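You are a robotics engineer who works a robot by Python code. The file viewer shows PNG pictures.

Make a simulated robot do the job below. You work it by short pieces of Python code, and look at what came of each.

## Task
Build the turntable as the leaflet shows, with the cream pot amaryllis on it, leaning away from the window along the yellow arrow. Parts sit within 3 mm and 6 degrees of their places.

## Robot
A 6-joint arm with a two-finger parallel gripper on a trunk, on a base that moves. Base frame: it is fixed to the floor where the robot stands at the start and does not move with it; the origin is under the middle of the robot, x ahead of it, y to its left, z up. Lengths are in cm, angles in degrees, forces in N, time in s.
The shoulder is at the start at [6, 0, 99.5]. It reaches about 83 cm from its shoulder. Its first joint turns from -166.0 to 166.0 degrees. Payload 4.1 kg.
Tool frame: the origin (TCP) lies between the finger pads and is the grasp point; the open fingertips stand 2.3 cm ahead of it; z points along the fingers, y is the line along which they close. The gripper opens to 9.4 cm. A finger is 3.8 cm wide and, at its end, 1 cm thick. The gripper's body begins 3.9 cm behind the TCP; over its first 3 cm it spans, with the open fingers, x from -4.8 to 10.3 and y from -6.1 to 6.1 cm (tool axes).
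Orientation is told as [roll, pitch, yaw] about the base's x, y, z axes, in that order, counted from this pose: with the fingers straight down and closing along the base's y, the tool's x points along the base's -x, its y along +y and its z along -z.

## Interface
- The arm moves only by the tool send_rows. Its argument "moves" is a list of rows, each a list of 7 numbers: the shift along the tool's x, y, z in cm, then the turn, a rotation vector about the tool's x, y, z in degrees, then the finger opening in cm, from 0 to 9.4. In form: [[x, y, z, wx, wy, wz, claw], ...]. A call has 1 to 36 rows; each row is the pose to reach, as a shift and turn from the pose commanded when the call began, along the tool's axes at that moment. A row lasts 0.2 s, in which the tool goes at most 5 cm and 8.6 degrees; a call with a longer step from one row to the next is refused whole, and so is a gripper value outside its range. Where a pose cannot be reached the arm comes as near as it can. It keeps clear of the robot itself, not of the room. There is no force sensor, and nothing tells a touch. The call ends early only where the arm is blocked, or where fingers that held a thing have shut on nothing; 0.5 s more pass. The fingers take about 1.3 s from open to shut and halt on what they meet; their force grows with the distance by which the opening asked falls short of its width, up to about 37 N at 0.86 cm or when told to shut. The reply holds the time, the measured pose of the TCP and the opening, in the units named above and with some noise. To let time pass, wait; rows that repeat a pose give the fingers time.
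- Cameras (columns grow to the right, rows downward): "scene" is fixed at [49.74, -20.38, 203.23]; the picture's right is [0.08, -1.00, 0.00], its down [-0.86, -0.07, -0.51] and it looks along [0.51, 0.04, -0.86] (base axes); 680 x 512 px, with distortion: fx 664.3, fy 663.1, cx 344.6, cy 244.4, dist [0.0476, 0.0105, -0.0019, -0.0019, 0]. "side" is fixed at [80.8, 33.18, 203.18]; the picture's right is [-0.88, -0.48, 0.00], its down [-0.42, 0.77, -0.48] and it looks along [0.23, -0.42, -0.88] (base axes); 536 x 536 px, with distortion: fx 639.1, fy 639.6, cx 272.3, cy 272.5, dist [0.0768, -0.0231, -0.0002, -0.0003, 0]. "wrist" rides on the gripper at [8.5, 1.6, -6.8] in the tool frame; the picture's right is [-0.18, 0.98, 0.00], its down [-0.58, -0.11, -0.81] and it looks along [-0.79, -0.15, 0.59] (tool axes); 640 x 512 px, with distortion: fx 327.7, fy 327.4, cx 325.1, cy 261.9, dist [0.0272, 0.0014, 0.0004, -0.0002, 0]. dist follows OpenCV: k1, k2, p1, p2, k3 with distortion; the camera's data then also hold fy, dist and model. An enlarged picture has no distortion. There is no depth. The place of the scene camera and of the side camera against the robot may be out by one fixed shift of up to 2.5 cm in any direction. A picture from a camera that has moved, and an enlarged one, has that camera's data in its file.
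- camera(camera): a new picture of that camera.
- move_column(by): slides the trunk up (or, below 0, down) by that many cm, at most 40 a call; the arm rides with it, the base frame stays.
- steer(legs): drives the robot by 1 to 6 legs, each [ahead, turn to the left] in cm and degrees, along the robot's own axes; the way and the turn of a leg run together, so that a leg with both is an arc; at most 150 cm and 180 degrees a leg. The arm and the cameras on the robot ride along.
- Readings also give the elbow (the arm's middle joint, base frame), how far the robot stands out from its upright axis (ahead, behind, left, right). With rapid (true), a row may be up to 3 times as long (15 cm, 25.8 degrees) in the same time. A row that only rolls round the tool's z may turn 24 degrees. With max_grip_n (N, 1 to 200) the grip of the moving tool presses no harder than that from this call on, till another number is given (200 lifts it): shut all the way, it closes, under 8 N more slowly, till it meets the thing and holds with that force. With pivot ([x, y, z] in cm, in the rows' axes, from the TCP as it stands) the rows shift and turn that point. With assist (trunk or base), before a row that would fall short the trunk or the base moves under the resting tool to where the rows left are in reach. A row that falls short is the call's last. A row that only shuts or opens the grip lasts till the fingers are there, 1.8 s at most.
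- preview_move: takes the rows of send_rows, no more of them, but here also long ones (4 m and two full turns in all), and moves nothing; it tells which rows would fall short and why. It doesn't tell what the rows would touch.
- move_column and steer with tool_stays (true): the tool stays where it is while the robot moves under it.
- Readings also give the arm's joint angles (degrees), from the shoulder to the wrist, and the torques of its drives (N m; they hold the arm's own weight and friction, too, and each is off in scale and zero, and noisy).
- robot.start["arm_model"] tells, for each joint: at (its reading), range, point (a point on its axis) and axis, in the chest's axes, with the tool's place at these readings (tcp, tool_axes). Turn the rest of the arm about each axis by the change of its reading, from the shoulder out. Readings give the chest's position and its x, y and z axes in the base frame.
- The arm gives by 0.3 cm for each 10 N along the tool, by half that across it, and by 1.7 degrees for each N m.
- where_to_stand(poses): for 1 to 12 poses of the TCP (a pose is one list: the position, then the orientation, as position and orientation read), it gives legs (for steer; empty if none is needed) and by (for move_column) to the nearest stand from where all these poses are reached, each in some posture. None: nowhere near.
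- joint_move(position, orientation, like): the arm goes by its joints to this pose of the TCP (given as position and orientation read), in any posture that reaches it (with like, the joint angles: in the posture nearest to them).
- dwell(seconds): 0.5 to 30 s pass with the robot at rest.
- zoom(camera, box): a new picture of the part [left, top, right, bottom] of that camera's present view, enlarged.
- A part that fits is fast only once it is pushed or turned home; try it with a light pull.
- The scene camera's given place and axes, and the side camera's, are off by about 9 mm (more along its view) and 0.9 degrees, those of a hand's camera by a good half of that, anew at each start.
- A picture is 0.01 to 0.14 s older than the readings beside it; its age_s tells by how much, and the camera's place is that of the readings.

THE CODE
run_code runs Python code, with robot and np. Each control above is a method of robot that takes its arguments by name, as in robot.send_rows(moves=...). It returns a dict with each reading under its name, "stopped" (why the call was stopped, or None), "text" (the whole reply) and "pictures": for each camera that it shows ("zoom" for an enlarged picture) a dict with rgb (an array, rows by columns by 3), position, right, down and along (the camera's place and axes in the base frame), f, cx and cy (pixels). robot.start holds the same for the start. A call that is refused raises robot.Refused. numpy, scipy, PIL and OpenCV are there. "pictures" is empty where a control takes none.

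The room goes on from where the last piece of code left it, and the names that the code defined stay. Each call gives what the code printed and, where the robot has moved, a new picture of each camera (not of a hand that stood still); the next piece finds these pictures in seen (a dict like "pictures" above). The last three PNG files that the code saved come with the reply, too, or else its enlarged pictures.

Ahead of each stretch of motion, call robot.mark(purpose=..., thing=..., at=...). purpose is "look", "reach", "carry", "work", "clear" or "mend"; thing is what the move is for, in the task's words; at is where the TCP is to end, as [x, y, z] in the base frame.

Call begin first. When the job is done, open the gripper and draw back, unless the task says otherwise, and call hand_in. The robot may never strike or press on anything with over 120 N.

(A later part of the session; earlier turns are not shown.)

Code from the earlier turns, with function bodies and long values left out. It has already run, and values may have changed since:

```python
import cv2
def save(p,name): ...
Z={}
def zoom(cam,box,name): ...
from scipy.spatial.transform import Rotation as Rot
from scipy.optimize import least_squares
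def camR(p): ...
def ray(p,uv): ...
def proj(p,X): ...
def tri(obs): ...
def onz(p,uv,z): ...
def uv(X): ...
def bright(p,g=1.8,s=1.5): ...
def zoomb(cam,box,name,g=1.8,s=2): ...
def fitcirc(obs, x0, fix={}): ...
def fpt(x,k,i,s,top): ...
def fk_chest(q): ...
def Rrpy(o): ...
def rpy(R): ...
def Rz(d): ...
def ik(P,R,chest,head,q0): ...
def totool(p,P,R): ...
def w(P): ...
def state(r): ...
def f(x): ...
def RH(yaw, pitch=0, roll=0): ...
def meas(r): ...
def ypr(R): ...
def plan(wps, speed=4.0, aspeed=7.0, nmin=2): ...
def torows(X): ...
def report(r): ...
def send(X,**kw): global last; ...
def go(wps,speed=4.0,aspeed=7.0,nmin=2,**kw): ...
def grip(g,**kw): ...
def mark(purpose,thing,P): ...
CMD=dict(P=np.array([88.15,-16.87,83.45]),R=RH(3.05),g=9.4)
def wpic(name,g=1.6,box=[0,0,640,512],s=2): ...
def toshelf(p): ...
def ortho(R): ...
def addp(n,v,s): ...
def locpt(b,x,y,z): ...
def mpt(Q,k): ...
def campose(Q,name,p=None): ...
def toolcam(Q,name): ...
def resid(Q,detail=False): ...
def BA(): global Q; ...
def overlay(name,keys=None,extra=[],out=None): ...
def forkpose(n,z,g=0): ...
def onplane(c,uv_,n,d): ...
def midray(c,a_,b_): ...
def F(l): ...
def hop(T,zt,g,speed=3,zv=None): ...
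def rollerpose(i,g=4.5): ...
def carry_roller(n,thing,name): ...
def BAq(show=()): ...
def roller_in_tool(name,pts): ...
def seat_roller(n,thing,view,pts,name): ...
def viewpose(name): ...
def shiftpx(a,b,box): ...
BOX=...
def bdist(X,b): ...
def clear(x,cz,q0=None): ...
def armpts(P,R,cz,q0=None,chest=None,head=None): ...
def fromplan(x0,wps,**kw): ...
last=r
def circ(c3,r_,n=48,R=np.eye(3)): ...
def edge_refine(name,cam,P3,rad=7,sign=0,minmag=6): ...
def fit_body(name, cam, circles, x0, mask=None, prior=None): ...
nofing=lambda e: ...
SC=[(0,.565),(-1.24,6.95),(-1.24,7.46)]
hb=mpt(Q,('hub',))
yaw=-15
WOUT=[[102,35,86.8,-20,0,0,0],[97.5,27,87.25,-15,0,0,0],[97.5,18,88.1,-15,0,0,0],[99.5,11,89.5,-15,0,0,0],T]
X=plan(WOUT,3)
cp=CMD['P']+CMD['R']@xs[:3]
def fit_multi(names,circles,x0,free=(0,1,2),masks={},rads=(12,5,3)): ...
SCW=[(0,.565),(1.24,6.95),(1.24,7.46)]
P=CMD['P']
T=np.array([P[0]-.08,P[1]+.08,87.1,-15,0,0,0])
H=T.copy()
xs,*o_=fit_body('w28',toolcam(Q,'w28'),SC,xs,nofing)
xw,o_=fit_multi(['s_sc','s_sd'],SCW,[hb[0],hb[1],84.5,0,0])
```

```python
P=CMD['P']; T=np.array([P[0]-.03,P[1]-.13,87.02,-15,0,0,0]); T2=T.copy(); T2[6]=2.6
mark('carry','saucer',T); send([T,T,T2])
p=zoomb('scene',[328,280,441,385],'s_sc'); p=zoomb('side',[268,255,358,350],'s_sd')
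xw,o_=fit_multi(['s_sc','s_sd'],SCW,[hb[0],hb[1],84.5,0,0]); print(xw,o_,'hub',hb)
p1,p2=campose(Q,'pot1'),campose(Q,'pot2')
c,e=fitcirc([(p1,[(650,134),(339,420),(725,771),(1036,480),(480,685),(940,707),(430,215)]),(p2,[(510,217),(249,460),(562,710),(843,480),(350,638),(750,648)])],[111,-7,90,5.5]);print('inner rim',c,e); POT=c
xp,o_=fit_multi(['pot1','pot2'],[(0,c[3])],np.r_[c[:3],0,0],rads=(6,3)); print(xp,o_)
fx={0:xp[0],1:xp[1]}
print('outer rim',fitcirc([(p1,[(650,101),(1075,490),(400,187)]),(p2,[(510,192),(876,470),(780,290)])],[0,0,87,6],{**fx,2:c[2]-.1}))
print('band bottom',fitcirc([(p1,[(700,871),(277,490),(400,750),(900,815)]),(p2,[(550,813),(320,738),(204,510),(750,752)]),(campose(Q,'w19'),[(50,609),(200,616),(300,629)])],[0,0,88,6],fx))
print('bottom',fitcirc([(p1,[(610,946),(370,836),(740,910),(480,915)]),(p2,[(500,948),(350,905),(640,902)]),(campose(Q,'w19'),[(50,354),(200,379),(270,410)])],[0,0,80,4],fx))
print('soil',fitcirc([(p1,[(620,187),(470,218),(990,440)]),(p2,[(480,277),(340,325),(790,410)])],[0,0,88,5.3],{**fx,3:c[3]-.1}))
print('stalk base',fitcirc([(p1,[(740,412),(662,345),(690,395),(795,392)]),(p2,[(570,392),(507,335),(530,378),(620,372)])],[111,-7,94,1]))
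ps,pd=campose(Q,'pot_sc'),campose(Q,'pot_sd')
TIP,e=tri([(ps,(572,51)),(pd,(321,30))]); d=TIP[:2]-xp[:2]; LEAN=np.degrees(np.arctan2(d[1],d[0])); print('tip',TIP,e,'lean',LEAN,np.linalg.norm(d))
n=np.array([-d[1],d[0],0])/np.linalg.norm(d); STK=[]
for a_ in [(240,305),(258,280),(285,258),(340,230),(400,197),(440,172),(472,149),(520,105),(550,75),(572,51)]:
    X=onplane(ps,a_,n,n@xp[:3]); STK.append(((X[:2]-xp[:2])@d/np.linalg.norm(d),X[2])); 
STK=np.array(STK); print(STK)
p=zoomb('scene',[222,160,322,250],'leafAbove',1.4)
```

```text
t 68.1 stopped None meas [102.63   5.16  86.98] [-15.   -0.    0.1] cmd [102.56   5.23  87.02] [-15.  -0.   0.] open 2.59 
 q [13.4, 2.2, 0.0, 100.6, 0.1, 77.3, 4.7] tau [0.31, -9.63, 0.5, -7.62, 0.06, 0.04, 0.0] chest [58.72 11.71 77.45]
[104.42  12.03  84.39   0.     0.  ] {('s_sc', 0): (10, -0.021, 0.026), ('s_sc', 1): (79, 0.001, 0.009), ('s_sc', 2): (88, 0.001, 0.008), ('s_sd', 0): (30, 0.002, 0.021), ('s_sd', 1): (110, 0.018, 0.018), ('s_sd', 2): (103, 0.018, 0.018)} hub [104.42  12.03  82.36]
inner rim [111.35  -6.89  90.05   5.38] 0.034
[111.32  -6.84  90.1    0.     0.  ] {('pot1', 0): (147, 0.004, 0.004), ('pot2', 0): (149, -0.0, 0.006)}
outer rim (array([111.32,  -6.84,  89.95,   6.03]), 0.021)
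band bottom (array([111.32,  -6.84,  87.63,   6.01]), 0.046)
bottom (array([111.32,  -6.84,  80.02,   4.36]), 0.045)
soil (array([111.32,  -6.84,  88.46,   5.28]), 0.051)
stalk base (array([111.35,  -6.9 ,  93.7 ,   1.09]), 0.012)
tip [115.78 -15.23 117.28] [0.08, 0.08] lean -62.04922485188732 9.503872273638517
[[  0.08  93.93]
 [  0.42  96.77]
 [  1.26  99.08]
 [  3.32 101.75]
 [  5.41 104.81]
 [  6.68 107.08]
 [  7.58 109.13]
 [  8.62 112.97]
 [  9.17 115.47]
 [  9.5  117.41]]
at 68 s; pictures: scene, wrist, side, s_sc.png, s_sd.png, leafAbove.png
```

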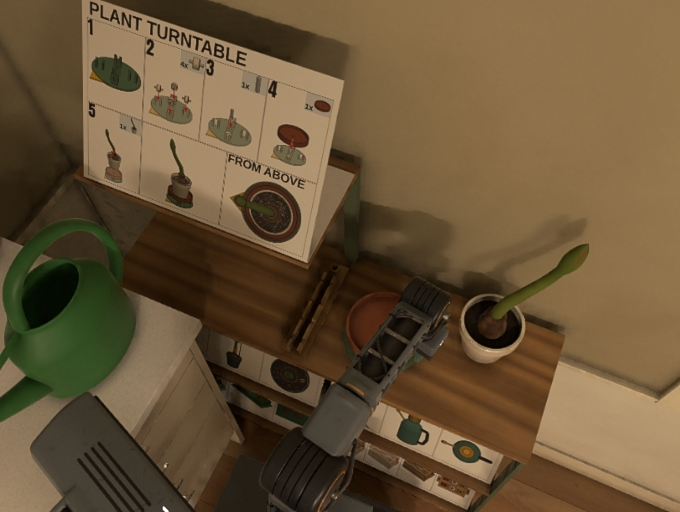

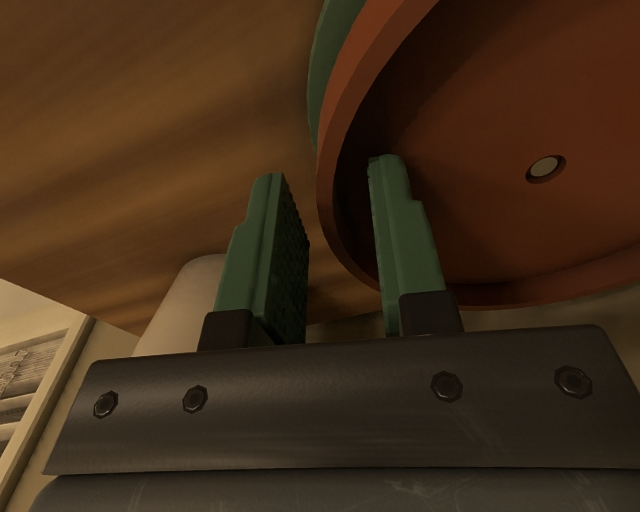

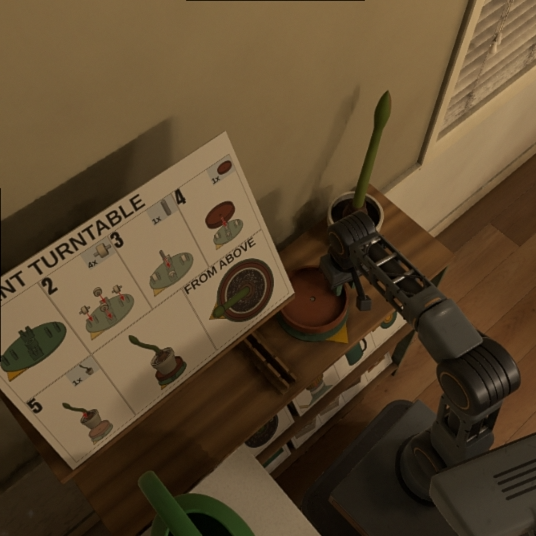

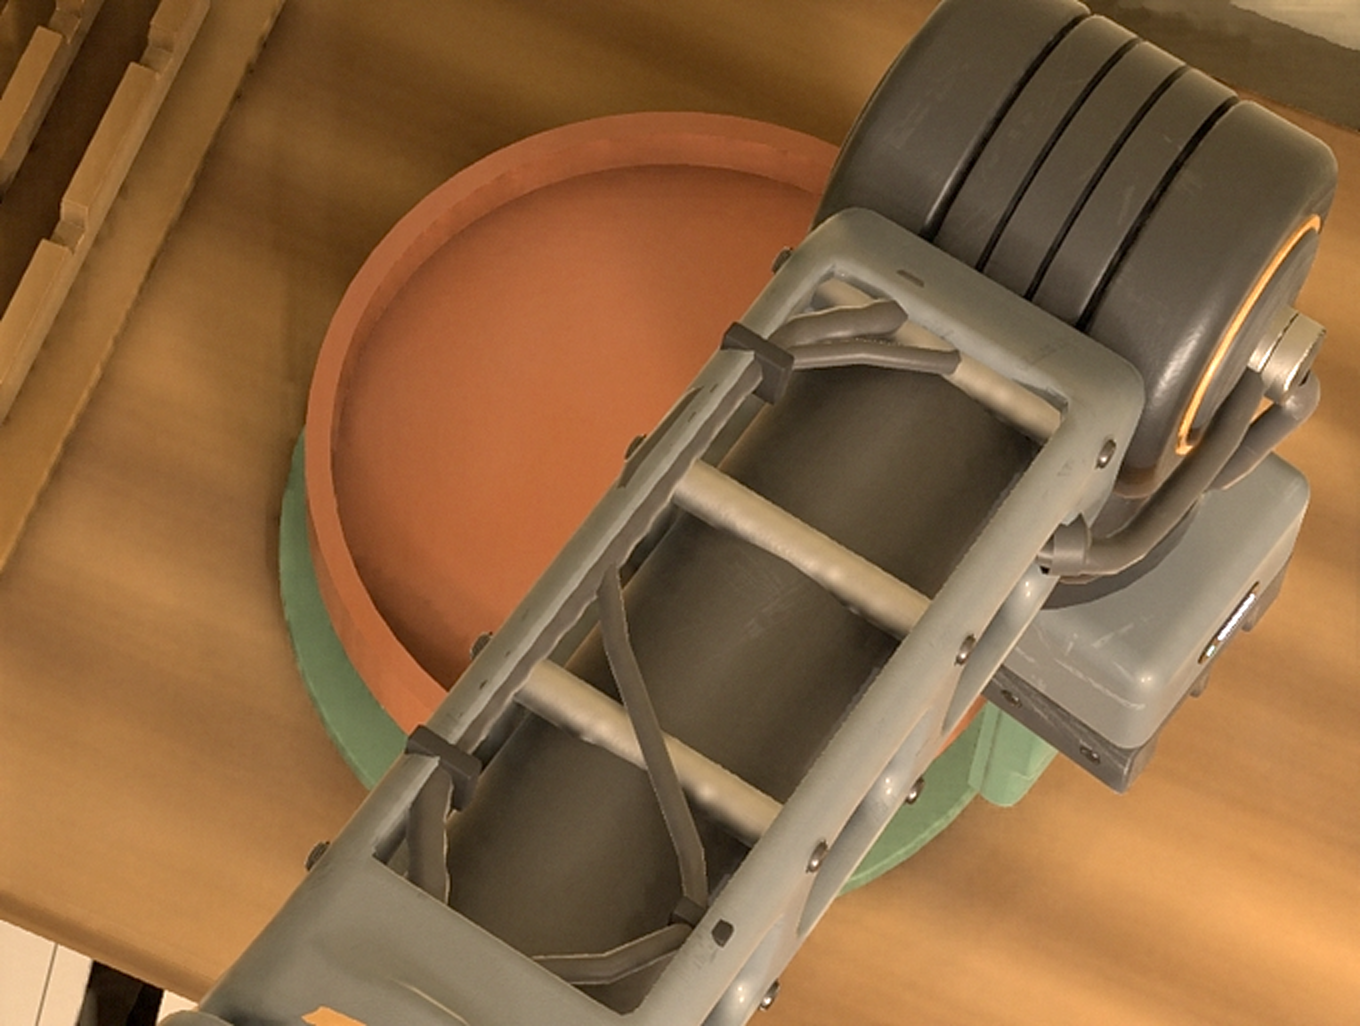

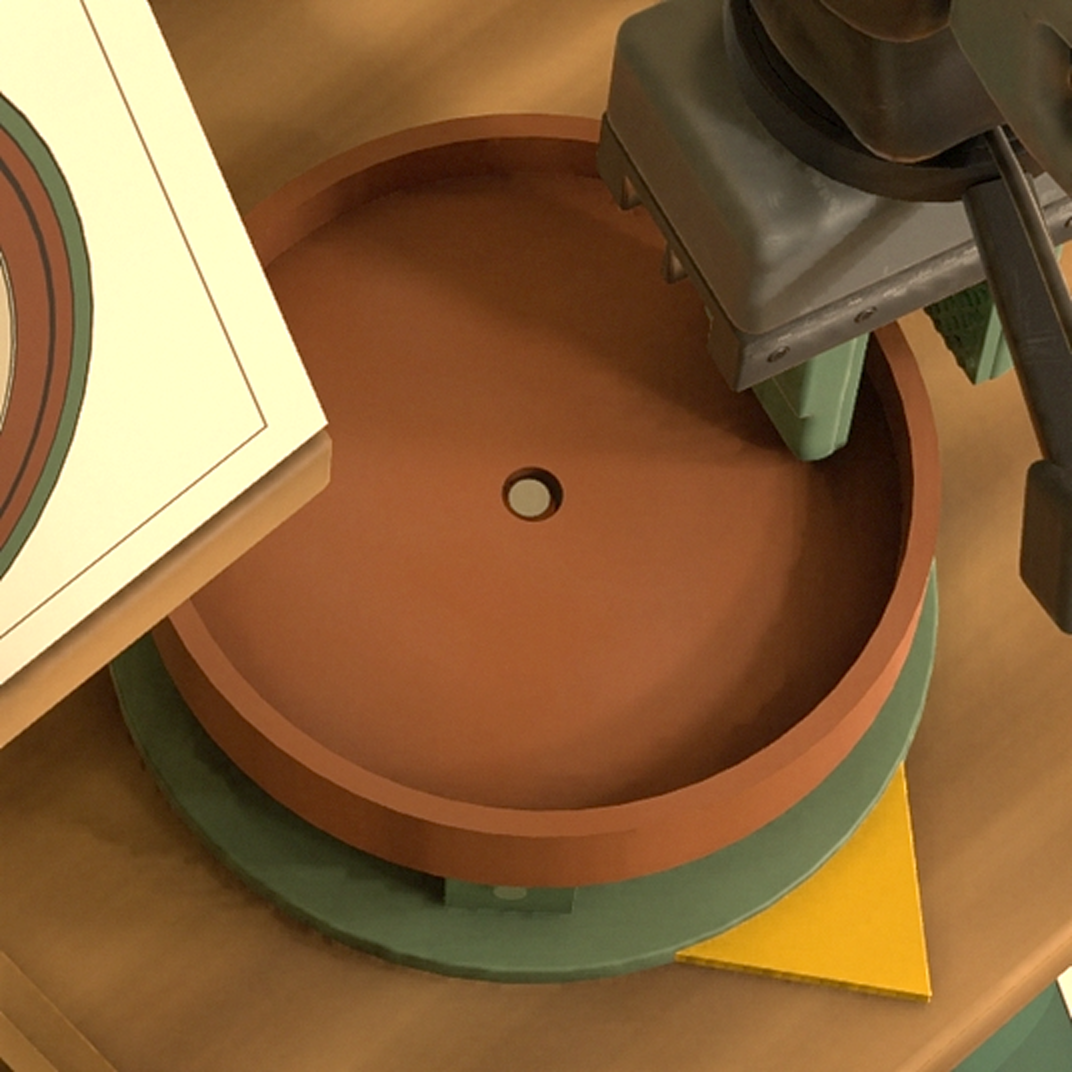

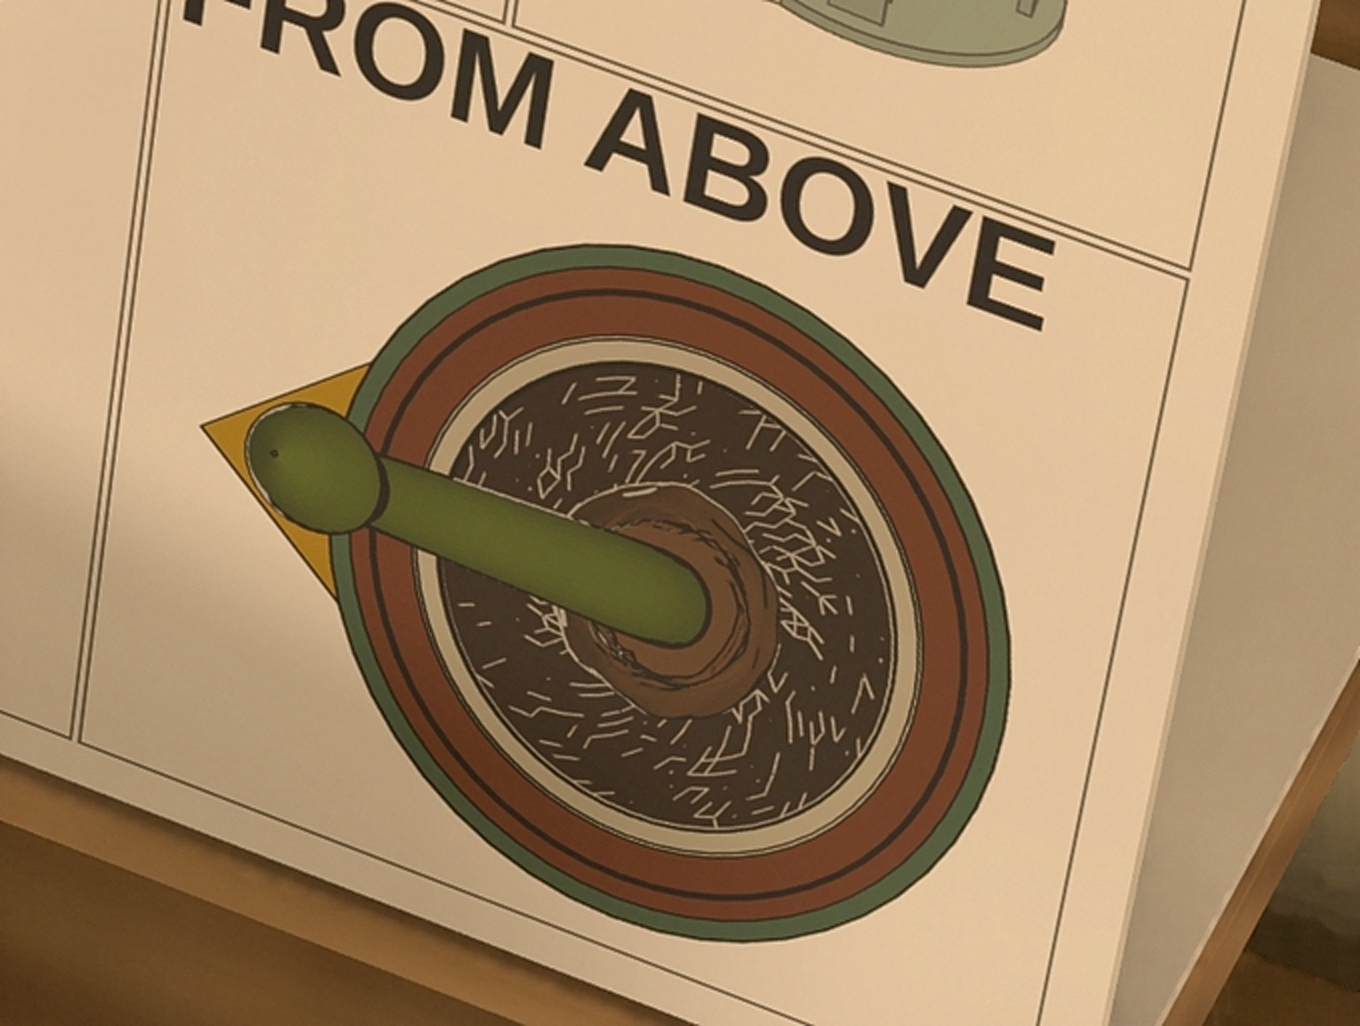

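```python
WT=toolcam(Q,'w0full'); WM=dict(WT)
for k in('position','right','down','along'): WM[k]=WT[k]*np.array([1,-1,1])
for n,l,r_ in [('rail corner',(184,723),(1203,650)),('screw out',(212,808),(1143,762))]: print(n,*tri([(WT,r_),(WM,l)]))
PC=np.array([111.32,-6.84]); SOIL=88.5; RIM=90.05
zz=np.arange(88.5,117.4,.3); so=np.interp(zz,STK[:,1],STK[:,0],left=0); sr=np.interp(zz,[88.5,90.5,92.5,93.7,93.9,108.5,112,117.4],[2.9,2.8,2.1,2.1,1.1,1.0,1.6,.2])
def stalk(c,lean,dz): return np.c_[c[0]+so*np.cos(np.radians(lean)),c[1]+so*np.sin(np.radians(lean)),zz+dz]
def sdist(X,c,lean,dz):
    S=stalk(c,lean,dz); dh=np.maximum(np.linalg.norm(X[:,None,:2]-S[None,:,:2],axis=2)-sr[None]*np.sqrt(1+np.gradient(so,zz)**2*.5)[None],0)
    return np.sqrt(dh**2+(X[:,None,2]-S[None,:,2])**2).min()
def pinch(c,phi,chir,th,dz=0,depth=1.5):
    # chir=+1: wrist lies toward phi+90
    yaw=phi+chir*90-180; R=RH(yaw,th); t=np.radians(th); back,ahead=depth*np.tan(t),depth/np.tan(t); hc=(back+ahead)/2
    rm=(6.02+np.sqrt(5.38**2-hc**2))/2; fw=np.array([np.cos(np.radians(yaw)),np.sin(np.radians(yaw)),0])
    corner=np.r_[c[0]+rm*np.cos(np.radians(phi)),c[1]+rm*np.sin(np.radians(phi)),RIM-depth+dz]+fw*(back-ahead)/2
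    return np.r_[corner-R@[1.9,0,2.3],yaw,th,0]
ARR=180+Q['base'][3]; TURN=(ARR-360)-LEAN; print('turn',TURN)
def evalg(phi,chir,th,cz,verbose=False):
    q=None; res=[]; qs=[]
    for s,dz in [(0,0),(0,6),(.2,6.5),(.4,6.5),(.6,6.5),(.7,6.5),(.8,6.5),(.9,6.3),(1,5.5),(1,4.4)]:
        c=PC+(hb[:2]-PC)*s; x=pinch(c,phi+TURN*s,chir,th,dz)
        q,c_,pts=armpts(x[:3],RH(*x[3:6]),cz,[30,40,0,60,45,90,-100] if q is None else q)
        d=sorted([(round(float(bdist(X,b)),1),k,n) for k,X in pts.items() for n,b in BOX.items()]); ds=sorted((round(float(sdist(X,c,LEAN+TURN*s,dz)),1),k) for k,X in pts.items())
        res.append((d[0],ds[0],ds[1],c_)); qs.append(q)
        if verbose: print(s,x,q,d[0],ds[:2])
    qs=np.array(qs)
    return min(r_[0] for r_ in res),min(r_[1] for r_ in res),min(r_[2] for r_ in res),round(max(r_[3] for r_ in res),2),'q5',qs[[0,-1],4].round(),'q6',qs[:,5].min().round(),qs[:,5].max().round(),'q7',qs[[0,-1],6].round()
for chir,phis in((1,(165,180,195)),(-1,(305,320,335))):
    for phi in phis:
        for cz in (77.45,87): print(chir,phi,cz,*evalg(phi,chir,52,cz))
```

```text
rail corner [ 2.37  4.84 -3.89] [0.01, 0.01]
screw out [ 2.51  3.98 -4.8 ] [0.0, 0.0]
turn -118.24624048365303
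1 165 77.45 (0.0, 'wrist', 'ledge') (0.7, 'hand') (6.0, 'cam') 0.0 q5 [ 47. -52.] q6 34.0 109.0 q7 [-114.   83.]
1 165 87 (0.0, 'wrist', 'ledge') (0.7, 'hand') (6.0, 'cam') 0.0 q5 [ 46. -60.] q6 18.0 98.0 q7 [-125.   98.]
1 180 77.45 (0.0, 'wrist', 'ledge') (0.7, 'hand') (6.0, 'cam') 0.0 q5 [ 43. -49.] q6 34.0 123.0 q7 [-122.   71.]
1 180 87 (0.0, 'wrist', 'ledge') (0.7, 'hand') (6.0, 'cam') 0.0 q5 [ 39. -62.] q6 19.0 111.0 q7 [-132.   89.]
1 195 77.45 (3.6, 'wrist', 'ledge') (0.6, 'hand') (5.2, 'wrist') 0.0 q5 [ 38. -39.] q6 34.0 138.0 q7 [-129.   52.]
1 195 87 (2.7, 'wrist', 'ledge') (0.6, 'hand') (5.2, 'wrist') 0.0 q5 [ 32. -58.] q6 18.0 123.0 q7 [-140.   74.]
-1 305 77.45 (0.0, 'wrist', 'ledge') (0.7, 'hand') (4.4, 'cam') 0.0 q5 [ 53. -50.] q6 34.0 97.0 q7 [-89. 107.]
-1 305 87 (0.0, 'wrist', 'ledge') (0.7, 'hand') (4.4, 'cam') 0.0 q5 [ 58. -50.] q6 19.0 87.0 q7 [-102.  120.]
-1 320 77.45 (0.2, 'wrist', 'ledge') (0.7, 'hand') (4.4, 'cam') 0.0 q5 [ 52. -52.] q6 33.0 92.0 q7 [-94.  97.]
-1 320 87 (0.0, 'wrist', 'ledge') (0.7, 'hand') (4.4, 'cam') 0.0 q5 [ 54. -55.] q6 17.0 82.0 q7 [-106.  111.]
-1 335 77.45 (0.9, 'hand', 'wall') (0.6, 'hand') (4.4, 'cam') 0.0 q5 [ 51. -53.] q6 33.0 109.0 q7 [-97.  85.]
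-1 335 87 (0.9, 'hand', 'wall') (0.6, 'hand') (4.4, 'cam') 0.0 q5 [ 50. -59.] q6 17.0 96.0 q7 [-109.  100.]
at 68 s; pictures: none, as the robot has not moved
```

```python
a1,a2=campose(Q,'h1sc'),campose(Q,'h1sd')
print('frame/wall corner',tri([(a1,(1271,335)),(a2,(76,414))]),'frame front',tri([(a1,(1274,381)),(a2,(109,438))]))
print('with wrist',tri([(a1,(1271,335)),(a2,(76,414)),(campose(Q,'w27'),(206,607))]))
for phi in (324,328,332):
    for th in (48,52,56): print(-1,phi,th,*evalg(phi,-1,th,77.45))
for phi,th,cz in ((170,58,82),(176,58,86),(186,50,88),(188,46,88),(188,48,90)): print(1,phi,th,cz,*evalg(phi,1,th,cz))
evalg(328,-1,52,77.45,True)
```

```text
frame/wall corner (array([121.22, -44.14,  67.16]), [0.05, 0.05]) frame front (array([120.05, -44.73,  66.44]), [0.06, 0.06])
with wrist (array([120.65, -43.28,  68.95]), [0.46, 0.37, 0.45])
-1 324 48 (1.7, 'wrist', 'ledge') (0.3, 'hand') (4.5, 'cam') 0.0 q5 [ 48. -49.] q6 38.0 98.0 q7 [-93.  91.]
-1 324 52 (1.2, 'wrist', 'ledge') (0.6, 'hand') (4.4, 'cam') 0.0 q5 [ 52. -53.] q6 33.0 96.0 q7 [-95.  94.]
-1 324 56 (1.0, 'wrist', 'ledge') (0.9, 'hand') (4.2, 'cam') 0.0 q5 [ 56. -57.] q6 27.0 95.0 q7 [-97.  97.]
-1 328 48 (1.6, 'hand', 'wall') (0.3, 'hand') (4.5, 'cam') 0.0 q5 [ 48. -48.] q6 38.0 102.0 q7 [-94.  87.]
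-1 328 52 (1.7, 'hand', 'wall') (0.6, 'hand') (4.4, 'cam') 0.0 q5 [ 52. -53.] q6 33.0 101.0 q7 [-96.  91.]
-1 328 56 (1.9, 'hand', 'wall') (0.9, 'hand') (4.2, 'cam') 0.0 q5 [ 56. -57.] q6 28.0 99.0 q7 [-97.  94.]
-1 332 48 (1.1, 'hand', 'wall') (0.3, 'hand') (4.2, 'wrist') 0.0 q5 [ 48. -48.] q6 39.0 107.0 q7 [-95.  84.]
-1 332 52 (1.3, 'hand', 'wall') (0.6, 'hand') (4.4, 'cam') 0.0 q5 [ 52. -53.] q6 34.0 105.0 q7 [-96.  87.]
-1 332 56 (1.4, 'hand', 'wall') (0.9, 'hand') (4.2, 'cam') 0.0 q5 [ 55. -58.] q6 29.0 104.0 q7 [-98.  91.]
1 170 58 82 (0.2, 'wrist', 'ledge') (1.1, 'hand') (5.8, 'cam') 0.0 q5 [ 49. -64.] q6 17.0 110.0 q7 [-123.   94.]
1 176 58 86 (1.0, 'wrist', 'ledge') (1.0, 'hand') (5.8, 'cam') 0.0 q5 [ 45. -70.] q6 11.0 111.0 q7 [-130.  100.]
1 186 50 88 (0.2, 'wrist', 'ledge') (0.5, 'hand') (5.5, 'wrist') 0.0 q5 [ 35. -59.] q6 17.0 113.0 q7 [-136.   83.]
1 188 46 88 (0.9, 'wrist', 'ledge') (0.2, 'hand') (4.5, 'wrist') 0.0 q5 [ 32. -49.] q6 23.0 112.0 q7 [-137.   72.]
1 188 48 90 (0.3, 'wrist', 'ledge') (0.4, 'hand') (4.9, 'wrist') 0.0 q5 [ 32. -58.] q6 16.0 111.0 q7 [-138.   82.]
0 [115.92 -10.03  91.46  58.    52.     0.  ] [ 40.89  36.78   0.    55.84  51.73  92.89 -95.61] (1.7, 'hand', 'wall') [(0.6, 'hand'), (4.4, 'cam')]
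0 [115.92 -10.03  97.46  58.    52.     0.  ] [ 40.89  39.98   0.    40.19  52.9  100.52 -85.69] (1.7, 'hand', 'wall') [(0.6, 'hand'), (4.4, 'cam')]
0.2 [112.87  -7.83  97.96  34.35  52.     0.  ] [ 40.29  16.18   0.    75.83  50.94  74.24 -79.97] (6.6, 'hand', 'wall') [(0.6, 'hand'), (4.4, 'cam')]
0.4 [109.33  -4.83  97.96  10.7   52.     0.  ] [ 35.36  -1.77   0.    97.75  44.18  50.35 -61.59] (12.3, 'hand', 'wall') [(0.6, 'hand'), (4.4, 'cam')]
0.6 [105.67  -0.9   97.96 -12.95  52.     0.  ] [ 22.92 -15.43   0.   110.98   9.89  33.03 -12.53] (15.7, 'hand', 'wall') [(0.6, 'hand'), (4.4, 'cam')]
0.7 [103.91   1.41  97.96 -24.77  52.     0.  ] [ 13.42 -19.34   0.   114.23 -19.78  35.65  25.34] (13.3, 'wrist', 'ledge') [(0.6, 'hand'), (4.4, 'cam')]
0.8 [102.25   3.93  97.96 -36.6   52.     0.  ] [  2.75 -20.5    0.   115.14 -40.12  47.38  54.6 ] (8.6, 'wrist', 'ledge') [(0.6, 'hand'), (4.4, 'cam')]
0.9 [100.75   6.64  97.76 -48.42  52.     0.  ] [ -7.45 -18.82   0.   114.15 -49.58  62.54  74.15] (5.9, 'wrist', 'ledge') [(0.6, 'hand'), (4.4, 'cam')]
1 [ 99.44   9.49  96.96 -60.25  52.     0.  ] [-15.79 -14.84   0.   112.17 -52.59  76.98  89.18] (2.4, 'wrist', 'ledge') [(0.6, 'hand'), (4.4, 'cam')]
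1 [ 99.44   9.49  95.86 -60.25  52.     0.  ] [-15.79 -14.76   0.   113.97 -52.96  75.85  90.71] (2.3, 'wrist', 'ledge') [(0.6, 'hand'), (4.4, 'cam')]
at 68 s; pictures: none, as the robot has not moved
```

```python
PHI=327; TH=52
G=np.r_[pinch(PC,PHI,-1,TH),2.1]; zt=RH(*G[3:6])[:,2]; print(G)
def back(x,d): y=np.array(x,float); y[:3]-=d*RH(*y[3:6])[:,2]; return y
def fingers(x):
    R=RH(*x[3:6]); g=max(x[6],.85)
    return np.array([x[:3]+R@[a_,s*(g/2+b_*(1 if z>0.1 else 1.35)),z] for s in(1,-1) for a_ in np.linspace(-1.9,1.9,7) for b_ in(0,.5,1) for z in np.linspace(2.3,-3.9,14)])
def potdist(X,c,dz=0):
    r_=np.linalg.norm(X[:,:2]-c,axis=1); return np.hypot(np.maximum(np.maximum(5.38-r_,r_-6.02),0),np.maximum(X[:,2]-RIM-dz,0)).min()
def saudist(X):
    r_=np.linalg.norm(X[:,:2]-hb[:2],axis=1); return np.hypot(np.maximum(np.maximum(6.95-r_,r_-7.46),0),np.maximum(X[:,2]-85.65,0)).min()
def checkpath(X,c,lean,dz=0):
    q=last['joint angles']
    for x in X:
        q,c_,pts=armpts(x[:3],RH(*x[3:6]),77.45,q); pts['fing']=fingers(x)
        d=min((round(float(bdist(Y,b)),1),k,n) for k,Y in pts.items() for n,b in BOX.items()); ds=min((round(float(sdist(Y,c,lean,dz)),1),k) for k,Y in pts.items()); dp=min((round(float(potdist(Y,c,dz)),1),k) for k,Y in pts.items()); dsa=min((round(float(saudist(Y)),1),k) for k,Y in pts.items())
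        print(x[:5].round(1),q[4:].round(),d,'stalk',ds,'pot',dp,'sau',dsa[0])
P=CMD['P']
WP=[[P[0],P[1],89,-15,0,0,2.6],[P[0]-.3,P[1]-1,91,-13,1,0,2.6],[101.5,-9,94,15,22,0,2.3],[107,-16.5,96,45,44,0,2.1],back(G,7),back(G,3.6)]
X=plan(WP,3,7); checkpath(X,PC,LEAN); print(robot.preview_move(moves=torows(X))['text'])
```

```text
[115.86 -10.11  91.46  57.    52.     0.     2.1 ]
[102.5   5.2  88.  -14.9   0. ] [ 0. 79.  5.] (13.3, 'hand', 'wall') stalk (7.5, 'hand') pot (4.5, 'hand') sau 0.8
[102.4   4.8  89.9 -14.1   0.4] [-0. 82.  3.] (13.5, 'hand', 'wall') stalk (7.8, 'hand') pot (5.4, 'hand') sau 2.0
[102.2   2.4  91.2  -9.    4. ] [ 0. 80. -6.] (14.1, 'hand', 'wall') stalk (6.8, 'hand') pot (4.0, 'fing') sau 3.2
[102.   -0.2  92.   -3.6   8.1] [  2.  77. -16.] (14.8, 'hand', 'wall') stalk (5.6, 'fing') pot (2.4, 'fing') sau 4.9
[101.9  -2.8  92.6   1.9  12.2] [  6.  75. -27.] (15.4, 'hand', 'wall') stalk (4.5, 'fing') pot (1.5, 'fing') sau 7.1
[101.9  -5.2  93.1   7.3  16.2] [ 10.  73. -38.] (15.7, 'hand', 'wall') stalk (4.1, 'fing') pot (1.6, 'fing') sau 9.3
[102.1  -7.4  93.7  12.8  20.3] [ 15.  73. -49.] (15.8, 'hand', 'wall') stalk (4.1, 'fing') pot (2.2, 'fing') sau 11.3
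[102.6  -9.3  94.1  18.3  24.4] [ 21.  74. -59.] (15.2, 'fing', 'wall') stalk (4.2, 'fing') pot (2.7, 'fing') sau 13.1
[103.2 -11.   94.6  23.7  28.4] [ 26.  76. -68.] (14.4, 'fing', 'wall') stalk (4.3, 'fing') pot (3.1, 'fing') sau 14.8
[104.1 -12.6  94.9  29.2  32.4] [ 31.  79. -76.] (13.4, 'fing', 'wall') stalk (4.2, 'fing') pot (3.5, 'fing') sau 16.3
[105.2 -13.9  95.3  34.7  36.5] [ 36.  83. -83.] (12.3, 'fing', 'wall') stalk (4.2, 'fing') pot (3.7, 'fing') sau 17.6
[106.4 -15.   95.6  40.2  40.5] [ 40.  88. -88.] (11.0, 'fing', 'wall') stalk (4.3, 'fing') pot (3.9, 'fing') sau 18.8
[107.9 -15.7  95.8  45.8  44.4] [ 44.  93. -91.] (9.5, 'fing', 'wall') stalk (4.3, 'fing') pot (3.8, 'fing') sau 19.7
[110.1 -15.6  95.9  51.4  48.3] [ 48.  98. -92.] (7.4, 'fing', 'wall') stalk (3.8, 'fing') pot (3.2, 'fing') sau 19.9
[112.6 -14.3  95.2  55.7  51.1] [ 51. 100. -92.] (5.0, 'fing', 'wall') stalk (2.5, 'fing') pot (2.2, 'fing') sau 17.8
[113.9 -13.1  94.3  56.9  51.9] [ 52.  98. -93.] (3.8, 'fing', 'wall') stalk (1.6, 'fing') pot (1.3, 'fing') sau 17.1
[114.3 -12.5  93.7  57.   52. ] [ 52.  97. -93.] (3.3, 'fing', 'wall') stalk (1.4, 'fing') pot (0.7, 'fing') sau 16.9
every row is in reach
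at 68 s; pictures: scene, wrist, side
```

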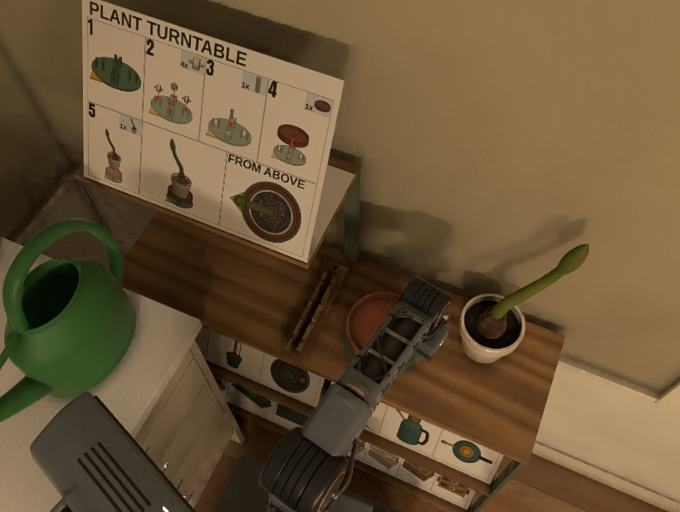

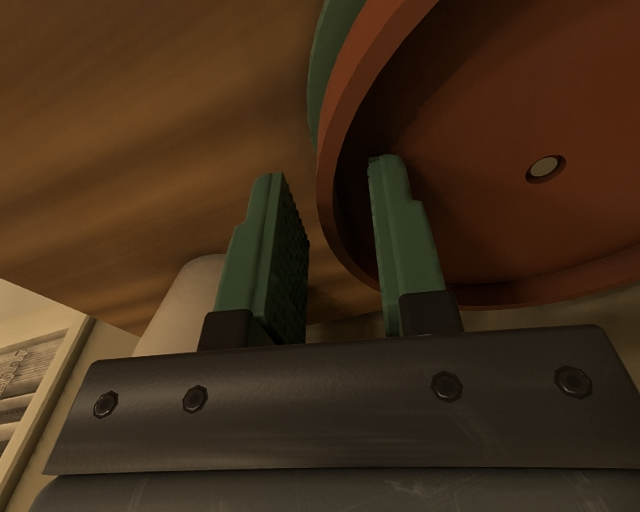

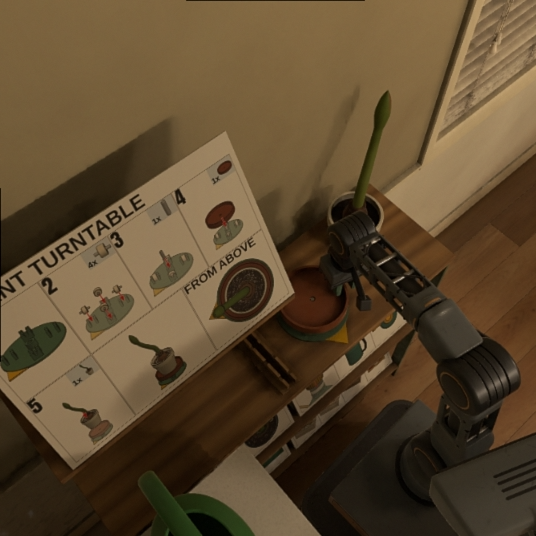

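```python
WP=[[P[0],P[1],89,-15,0,0,2.6],[P[0]-.5,P[1]-1,91.8,-13,1,0,2.6],[101.2,-9,94.3,15,22,0,2.3],[107,-16.3,95.6,45,44,0,2.1],back(G,6.5),back(G,3.7)]
X=plan(WP,3,7); mark('reach','cream pot amaryllis',WP[-1]); send(X)
wpic('w29',1.8); overlay('w29',keys=[],extra=circ((*PC,RIM),6.02)+circ((*PC,87.62),6.02)+list(stalk(PC,LEAN,0)[::3]))
p=zoomb('scene',[436,285,560,380],'p_sc',2); p=zoomb('side',[310,165,410,265],'p_sd',2)
def tipcorners():
    g=last['opening']; return [CMD['P']+CMD['R']@[a_,s*(g/2+b_),2.3] for a_ in(1.9,-1.9) for s in(1,-1) for b_ in(0.05,1)]
for n_ in('p_sc','p_sd'): overlay(n_,keys=[],extra=tipcorners())
```

```text
t 72.0 stopped None meas [114.28 -12.5   93.81] [56.8 51.9  0.3] cmd [114.27 -12.55  93.74] [57. 52. -0.] open 2.02 
 q [44.0, 37.5, 0.0, 50.6, 51.8, 97.4, -93.2] tau [0.12, -17.72, 0.6, -7.13, 0.86, 0.03, -0.09] chest [58.73 11.7  77.45]
at 72 s; pictures: scene, wrist, side, w29.png, p_sc.png, p_sd.png
```

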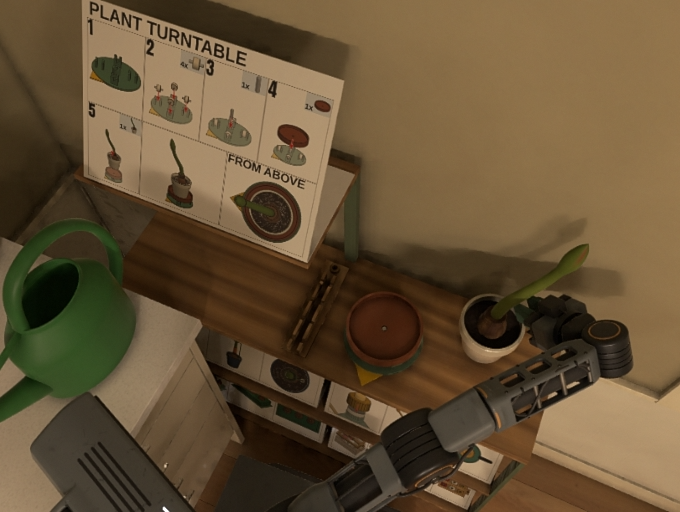

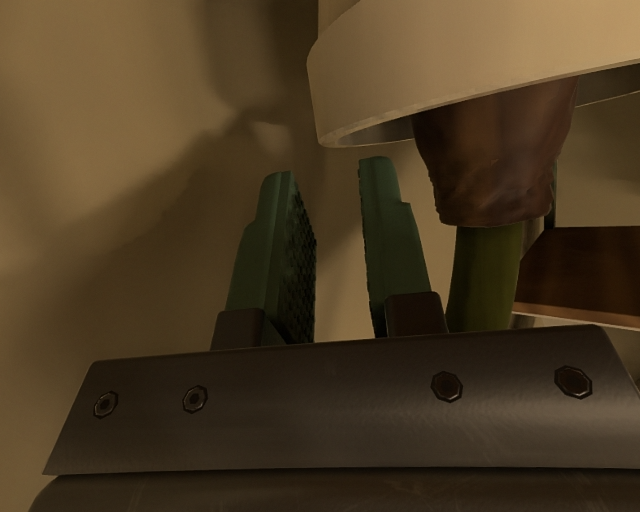

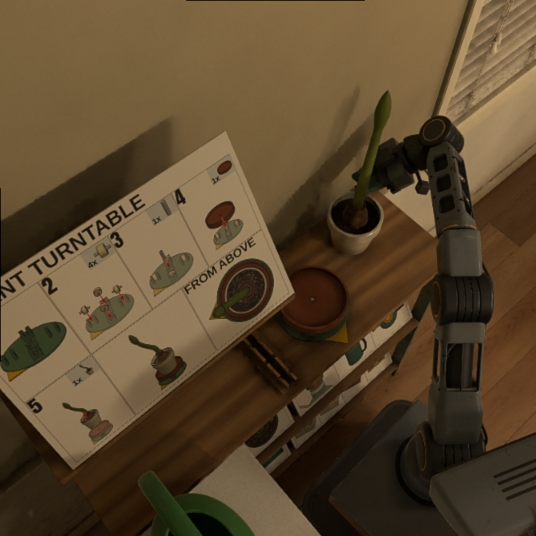

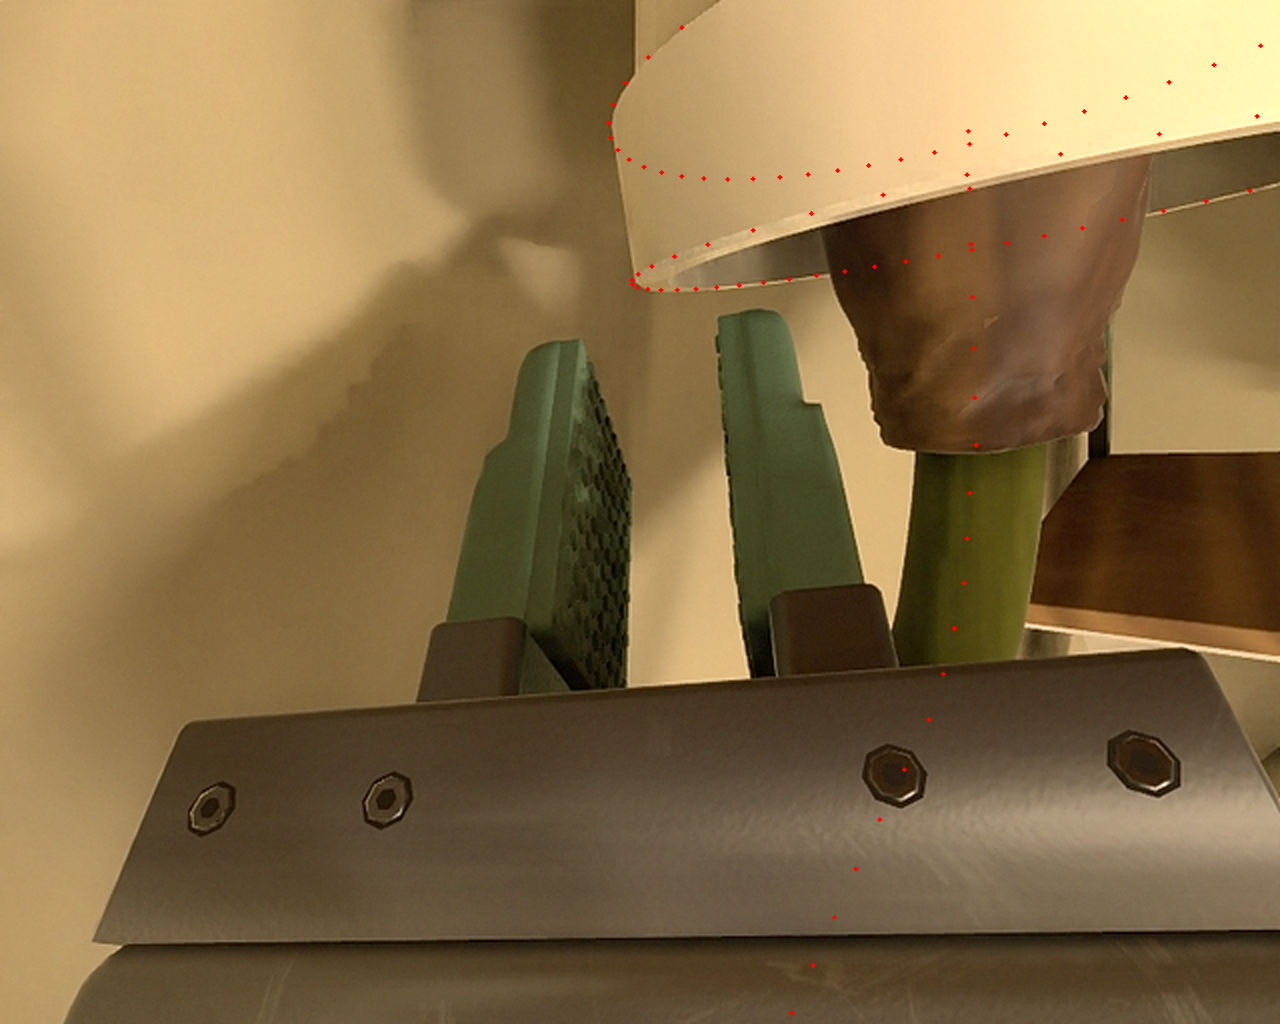

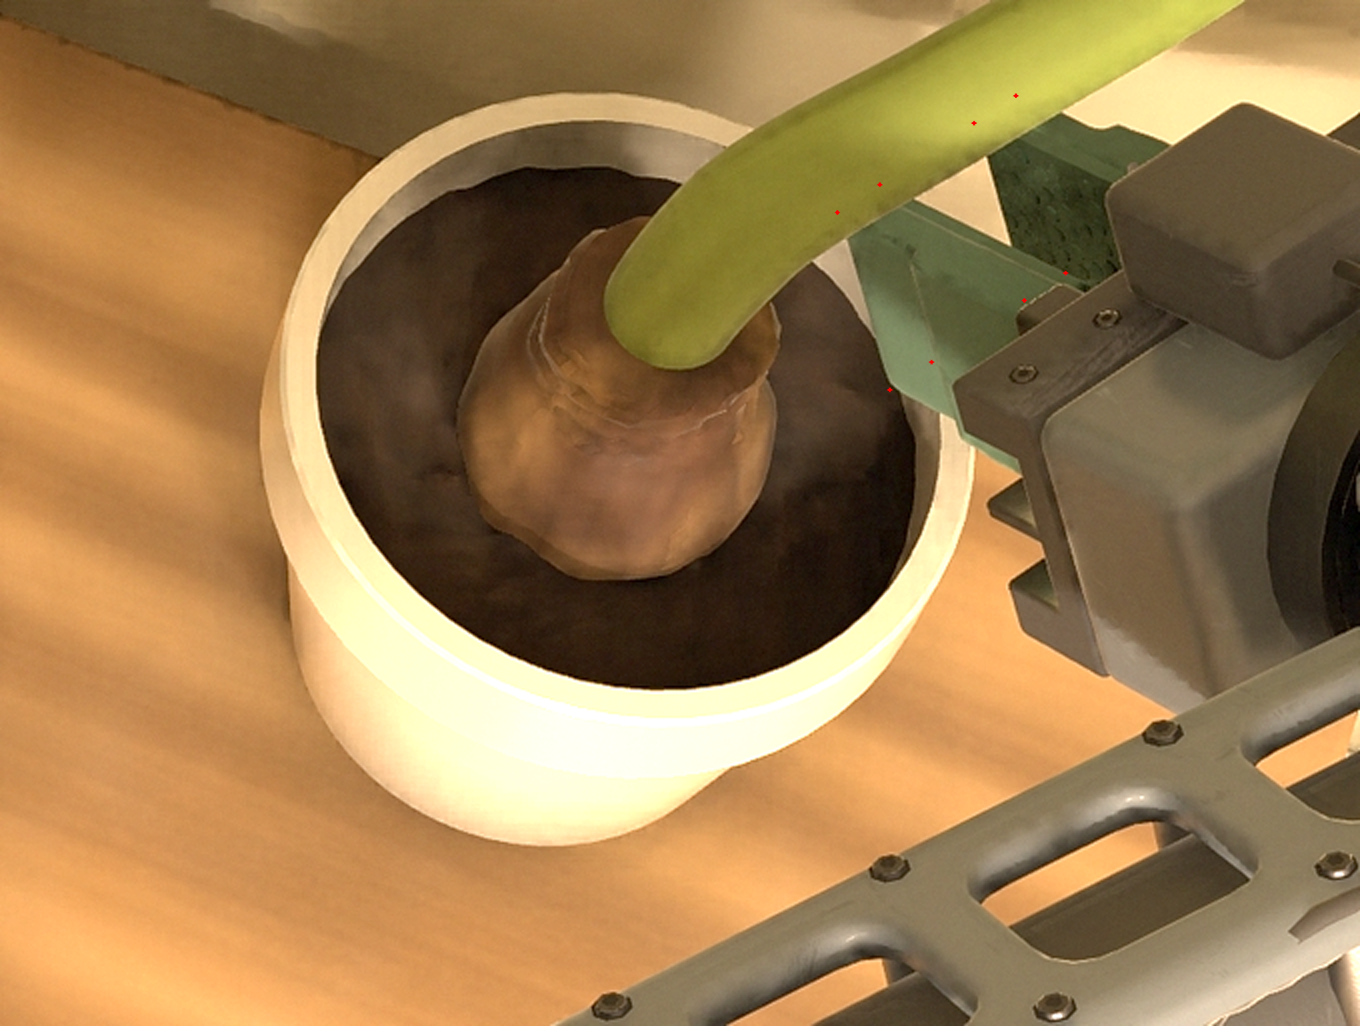

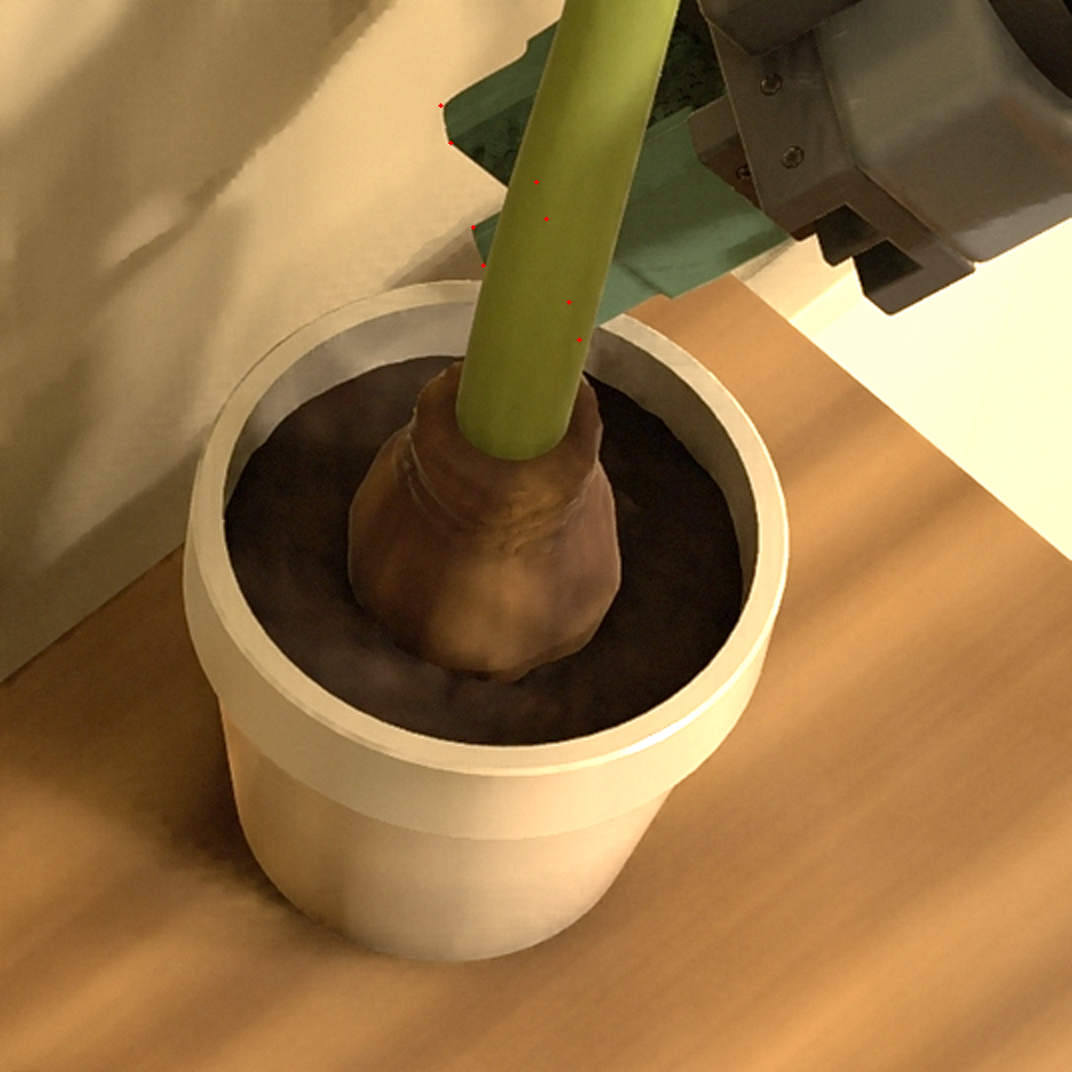

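```python
mark('reach','cream pot amaryllis',G); go([G],speed=1.2)
wpic('w30',1.8); overlay('w30',keys=[],extra=circ((*PC,RIM),6.02)+circ((*PC,87.62),6.02))
p=zoomb('scene',[436,285,560,380],'p_sc',2); p=zoomb('side',[310,165,410,265],'p_sd',2)
print(fit_multi(['p_sc','p_sd'],[(0,5.38)],[*PC,90.1,0,0],rads=(6,3)))
```

```text
t 73.5 stopped None meas [115.94 -10.08  91.51] [56.8 51.9  0.3] cmd [115.86 -10.11  91.46] [57. 52. -0.] open 2.02 
 q [40.9, 36.1, 0.0, 56.9, 51.7, 91.9, -95.1] tau [-0.36, -15.9, 0.66, -7.43, 0.67, 0.07, 0.06] chest [58.71 11.71 77.45]
(array([111.33,  -6.84,  90.1 ,   0.  ,   0.  ]), {('p_sc', 0): (121, 0.004, 0.005), ('p_sd', 0): (137, -0.003, 0.006)})
at 74 s; pictures: scene, wrist, side, w30.png, p_sc.png, p_sd.png
```

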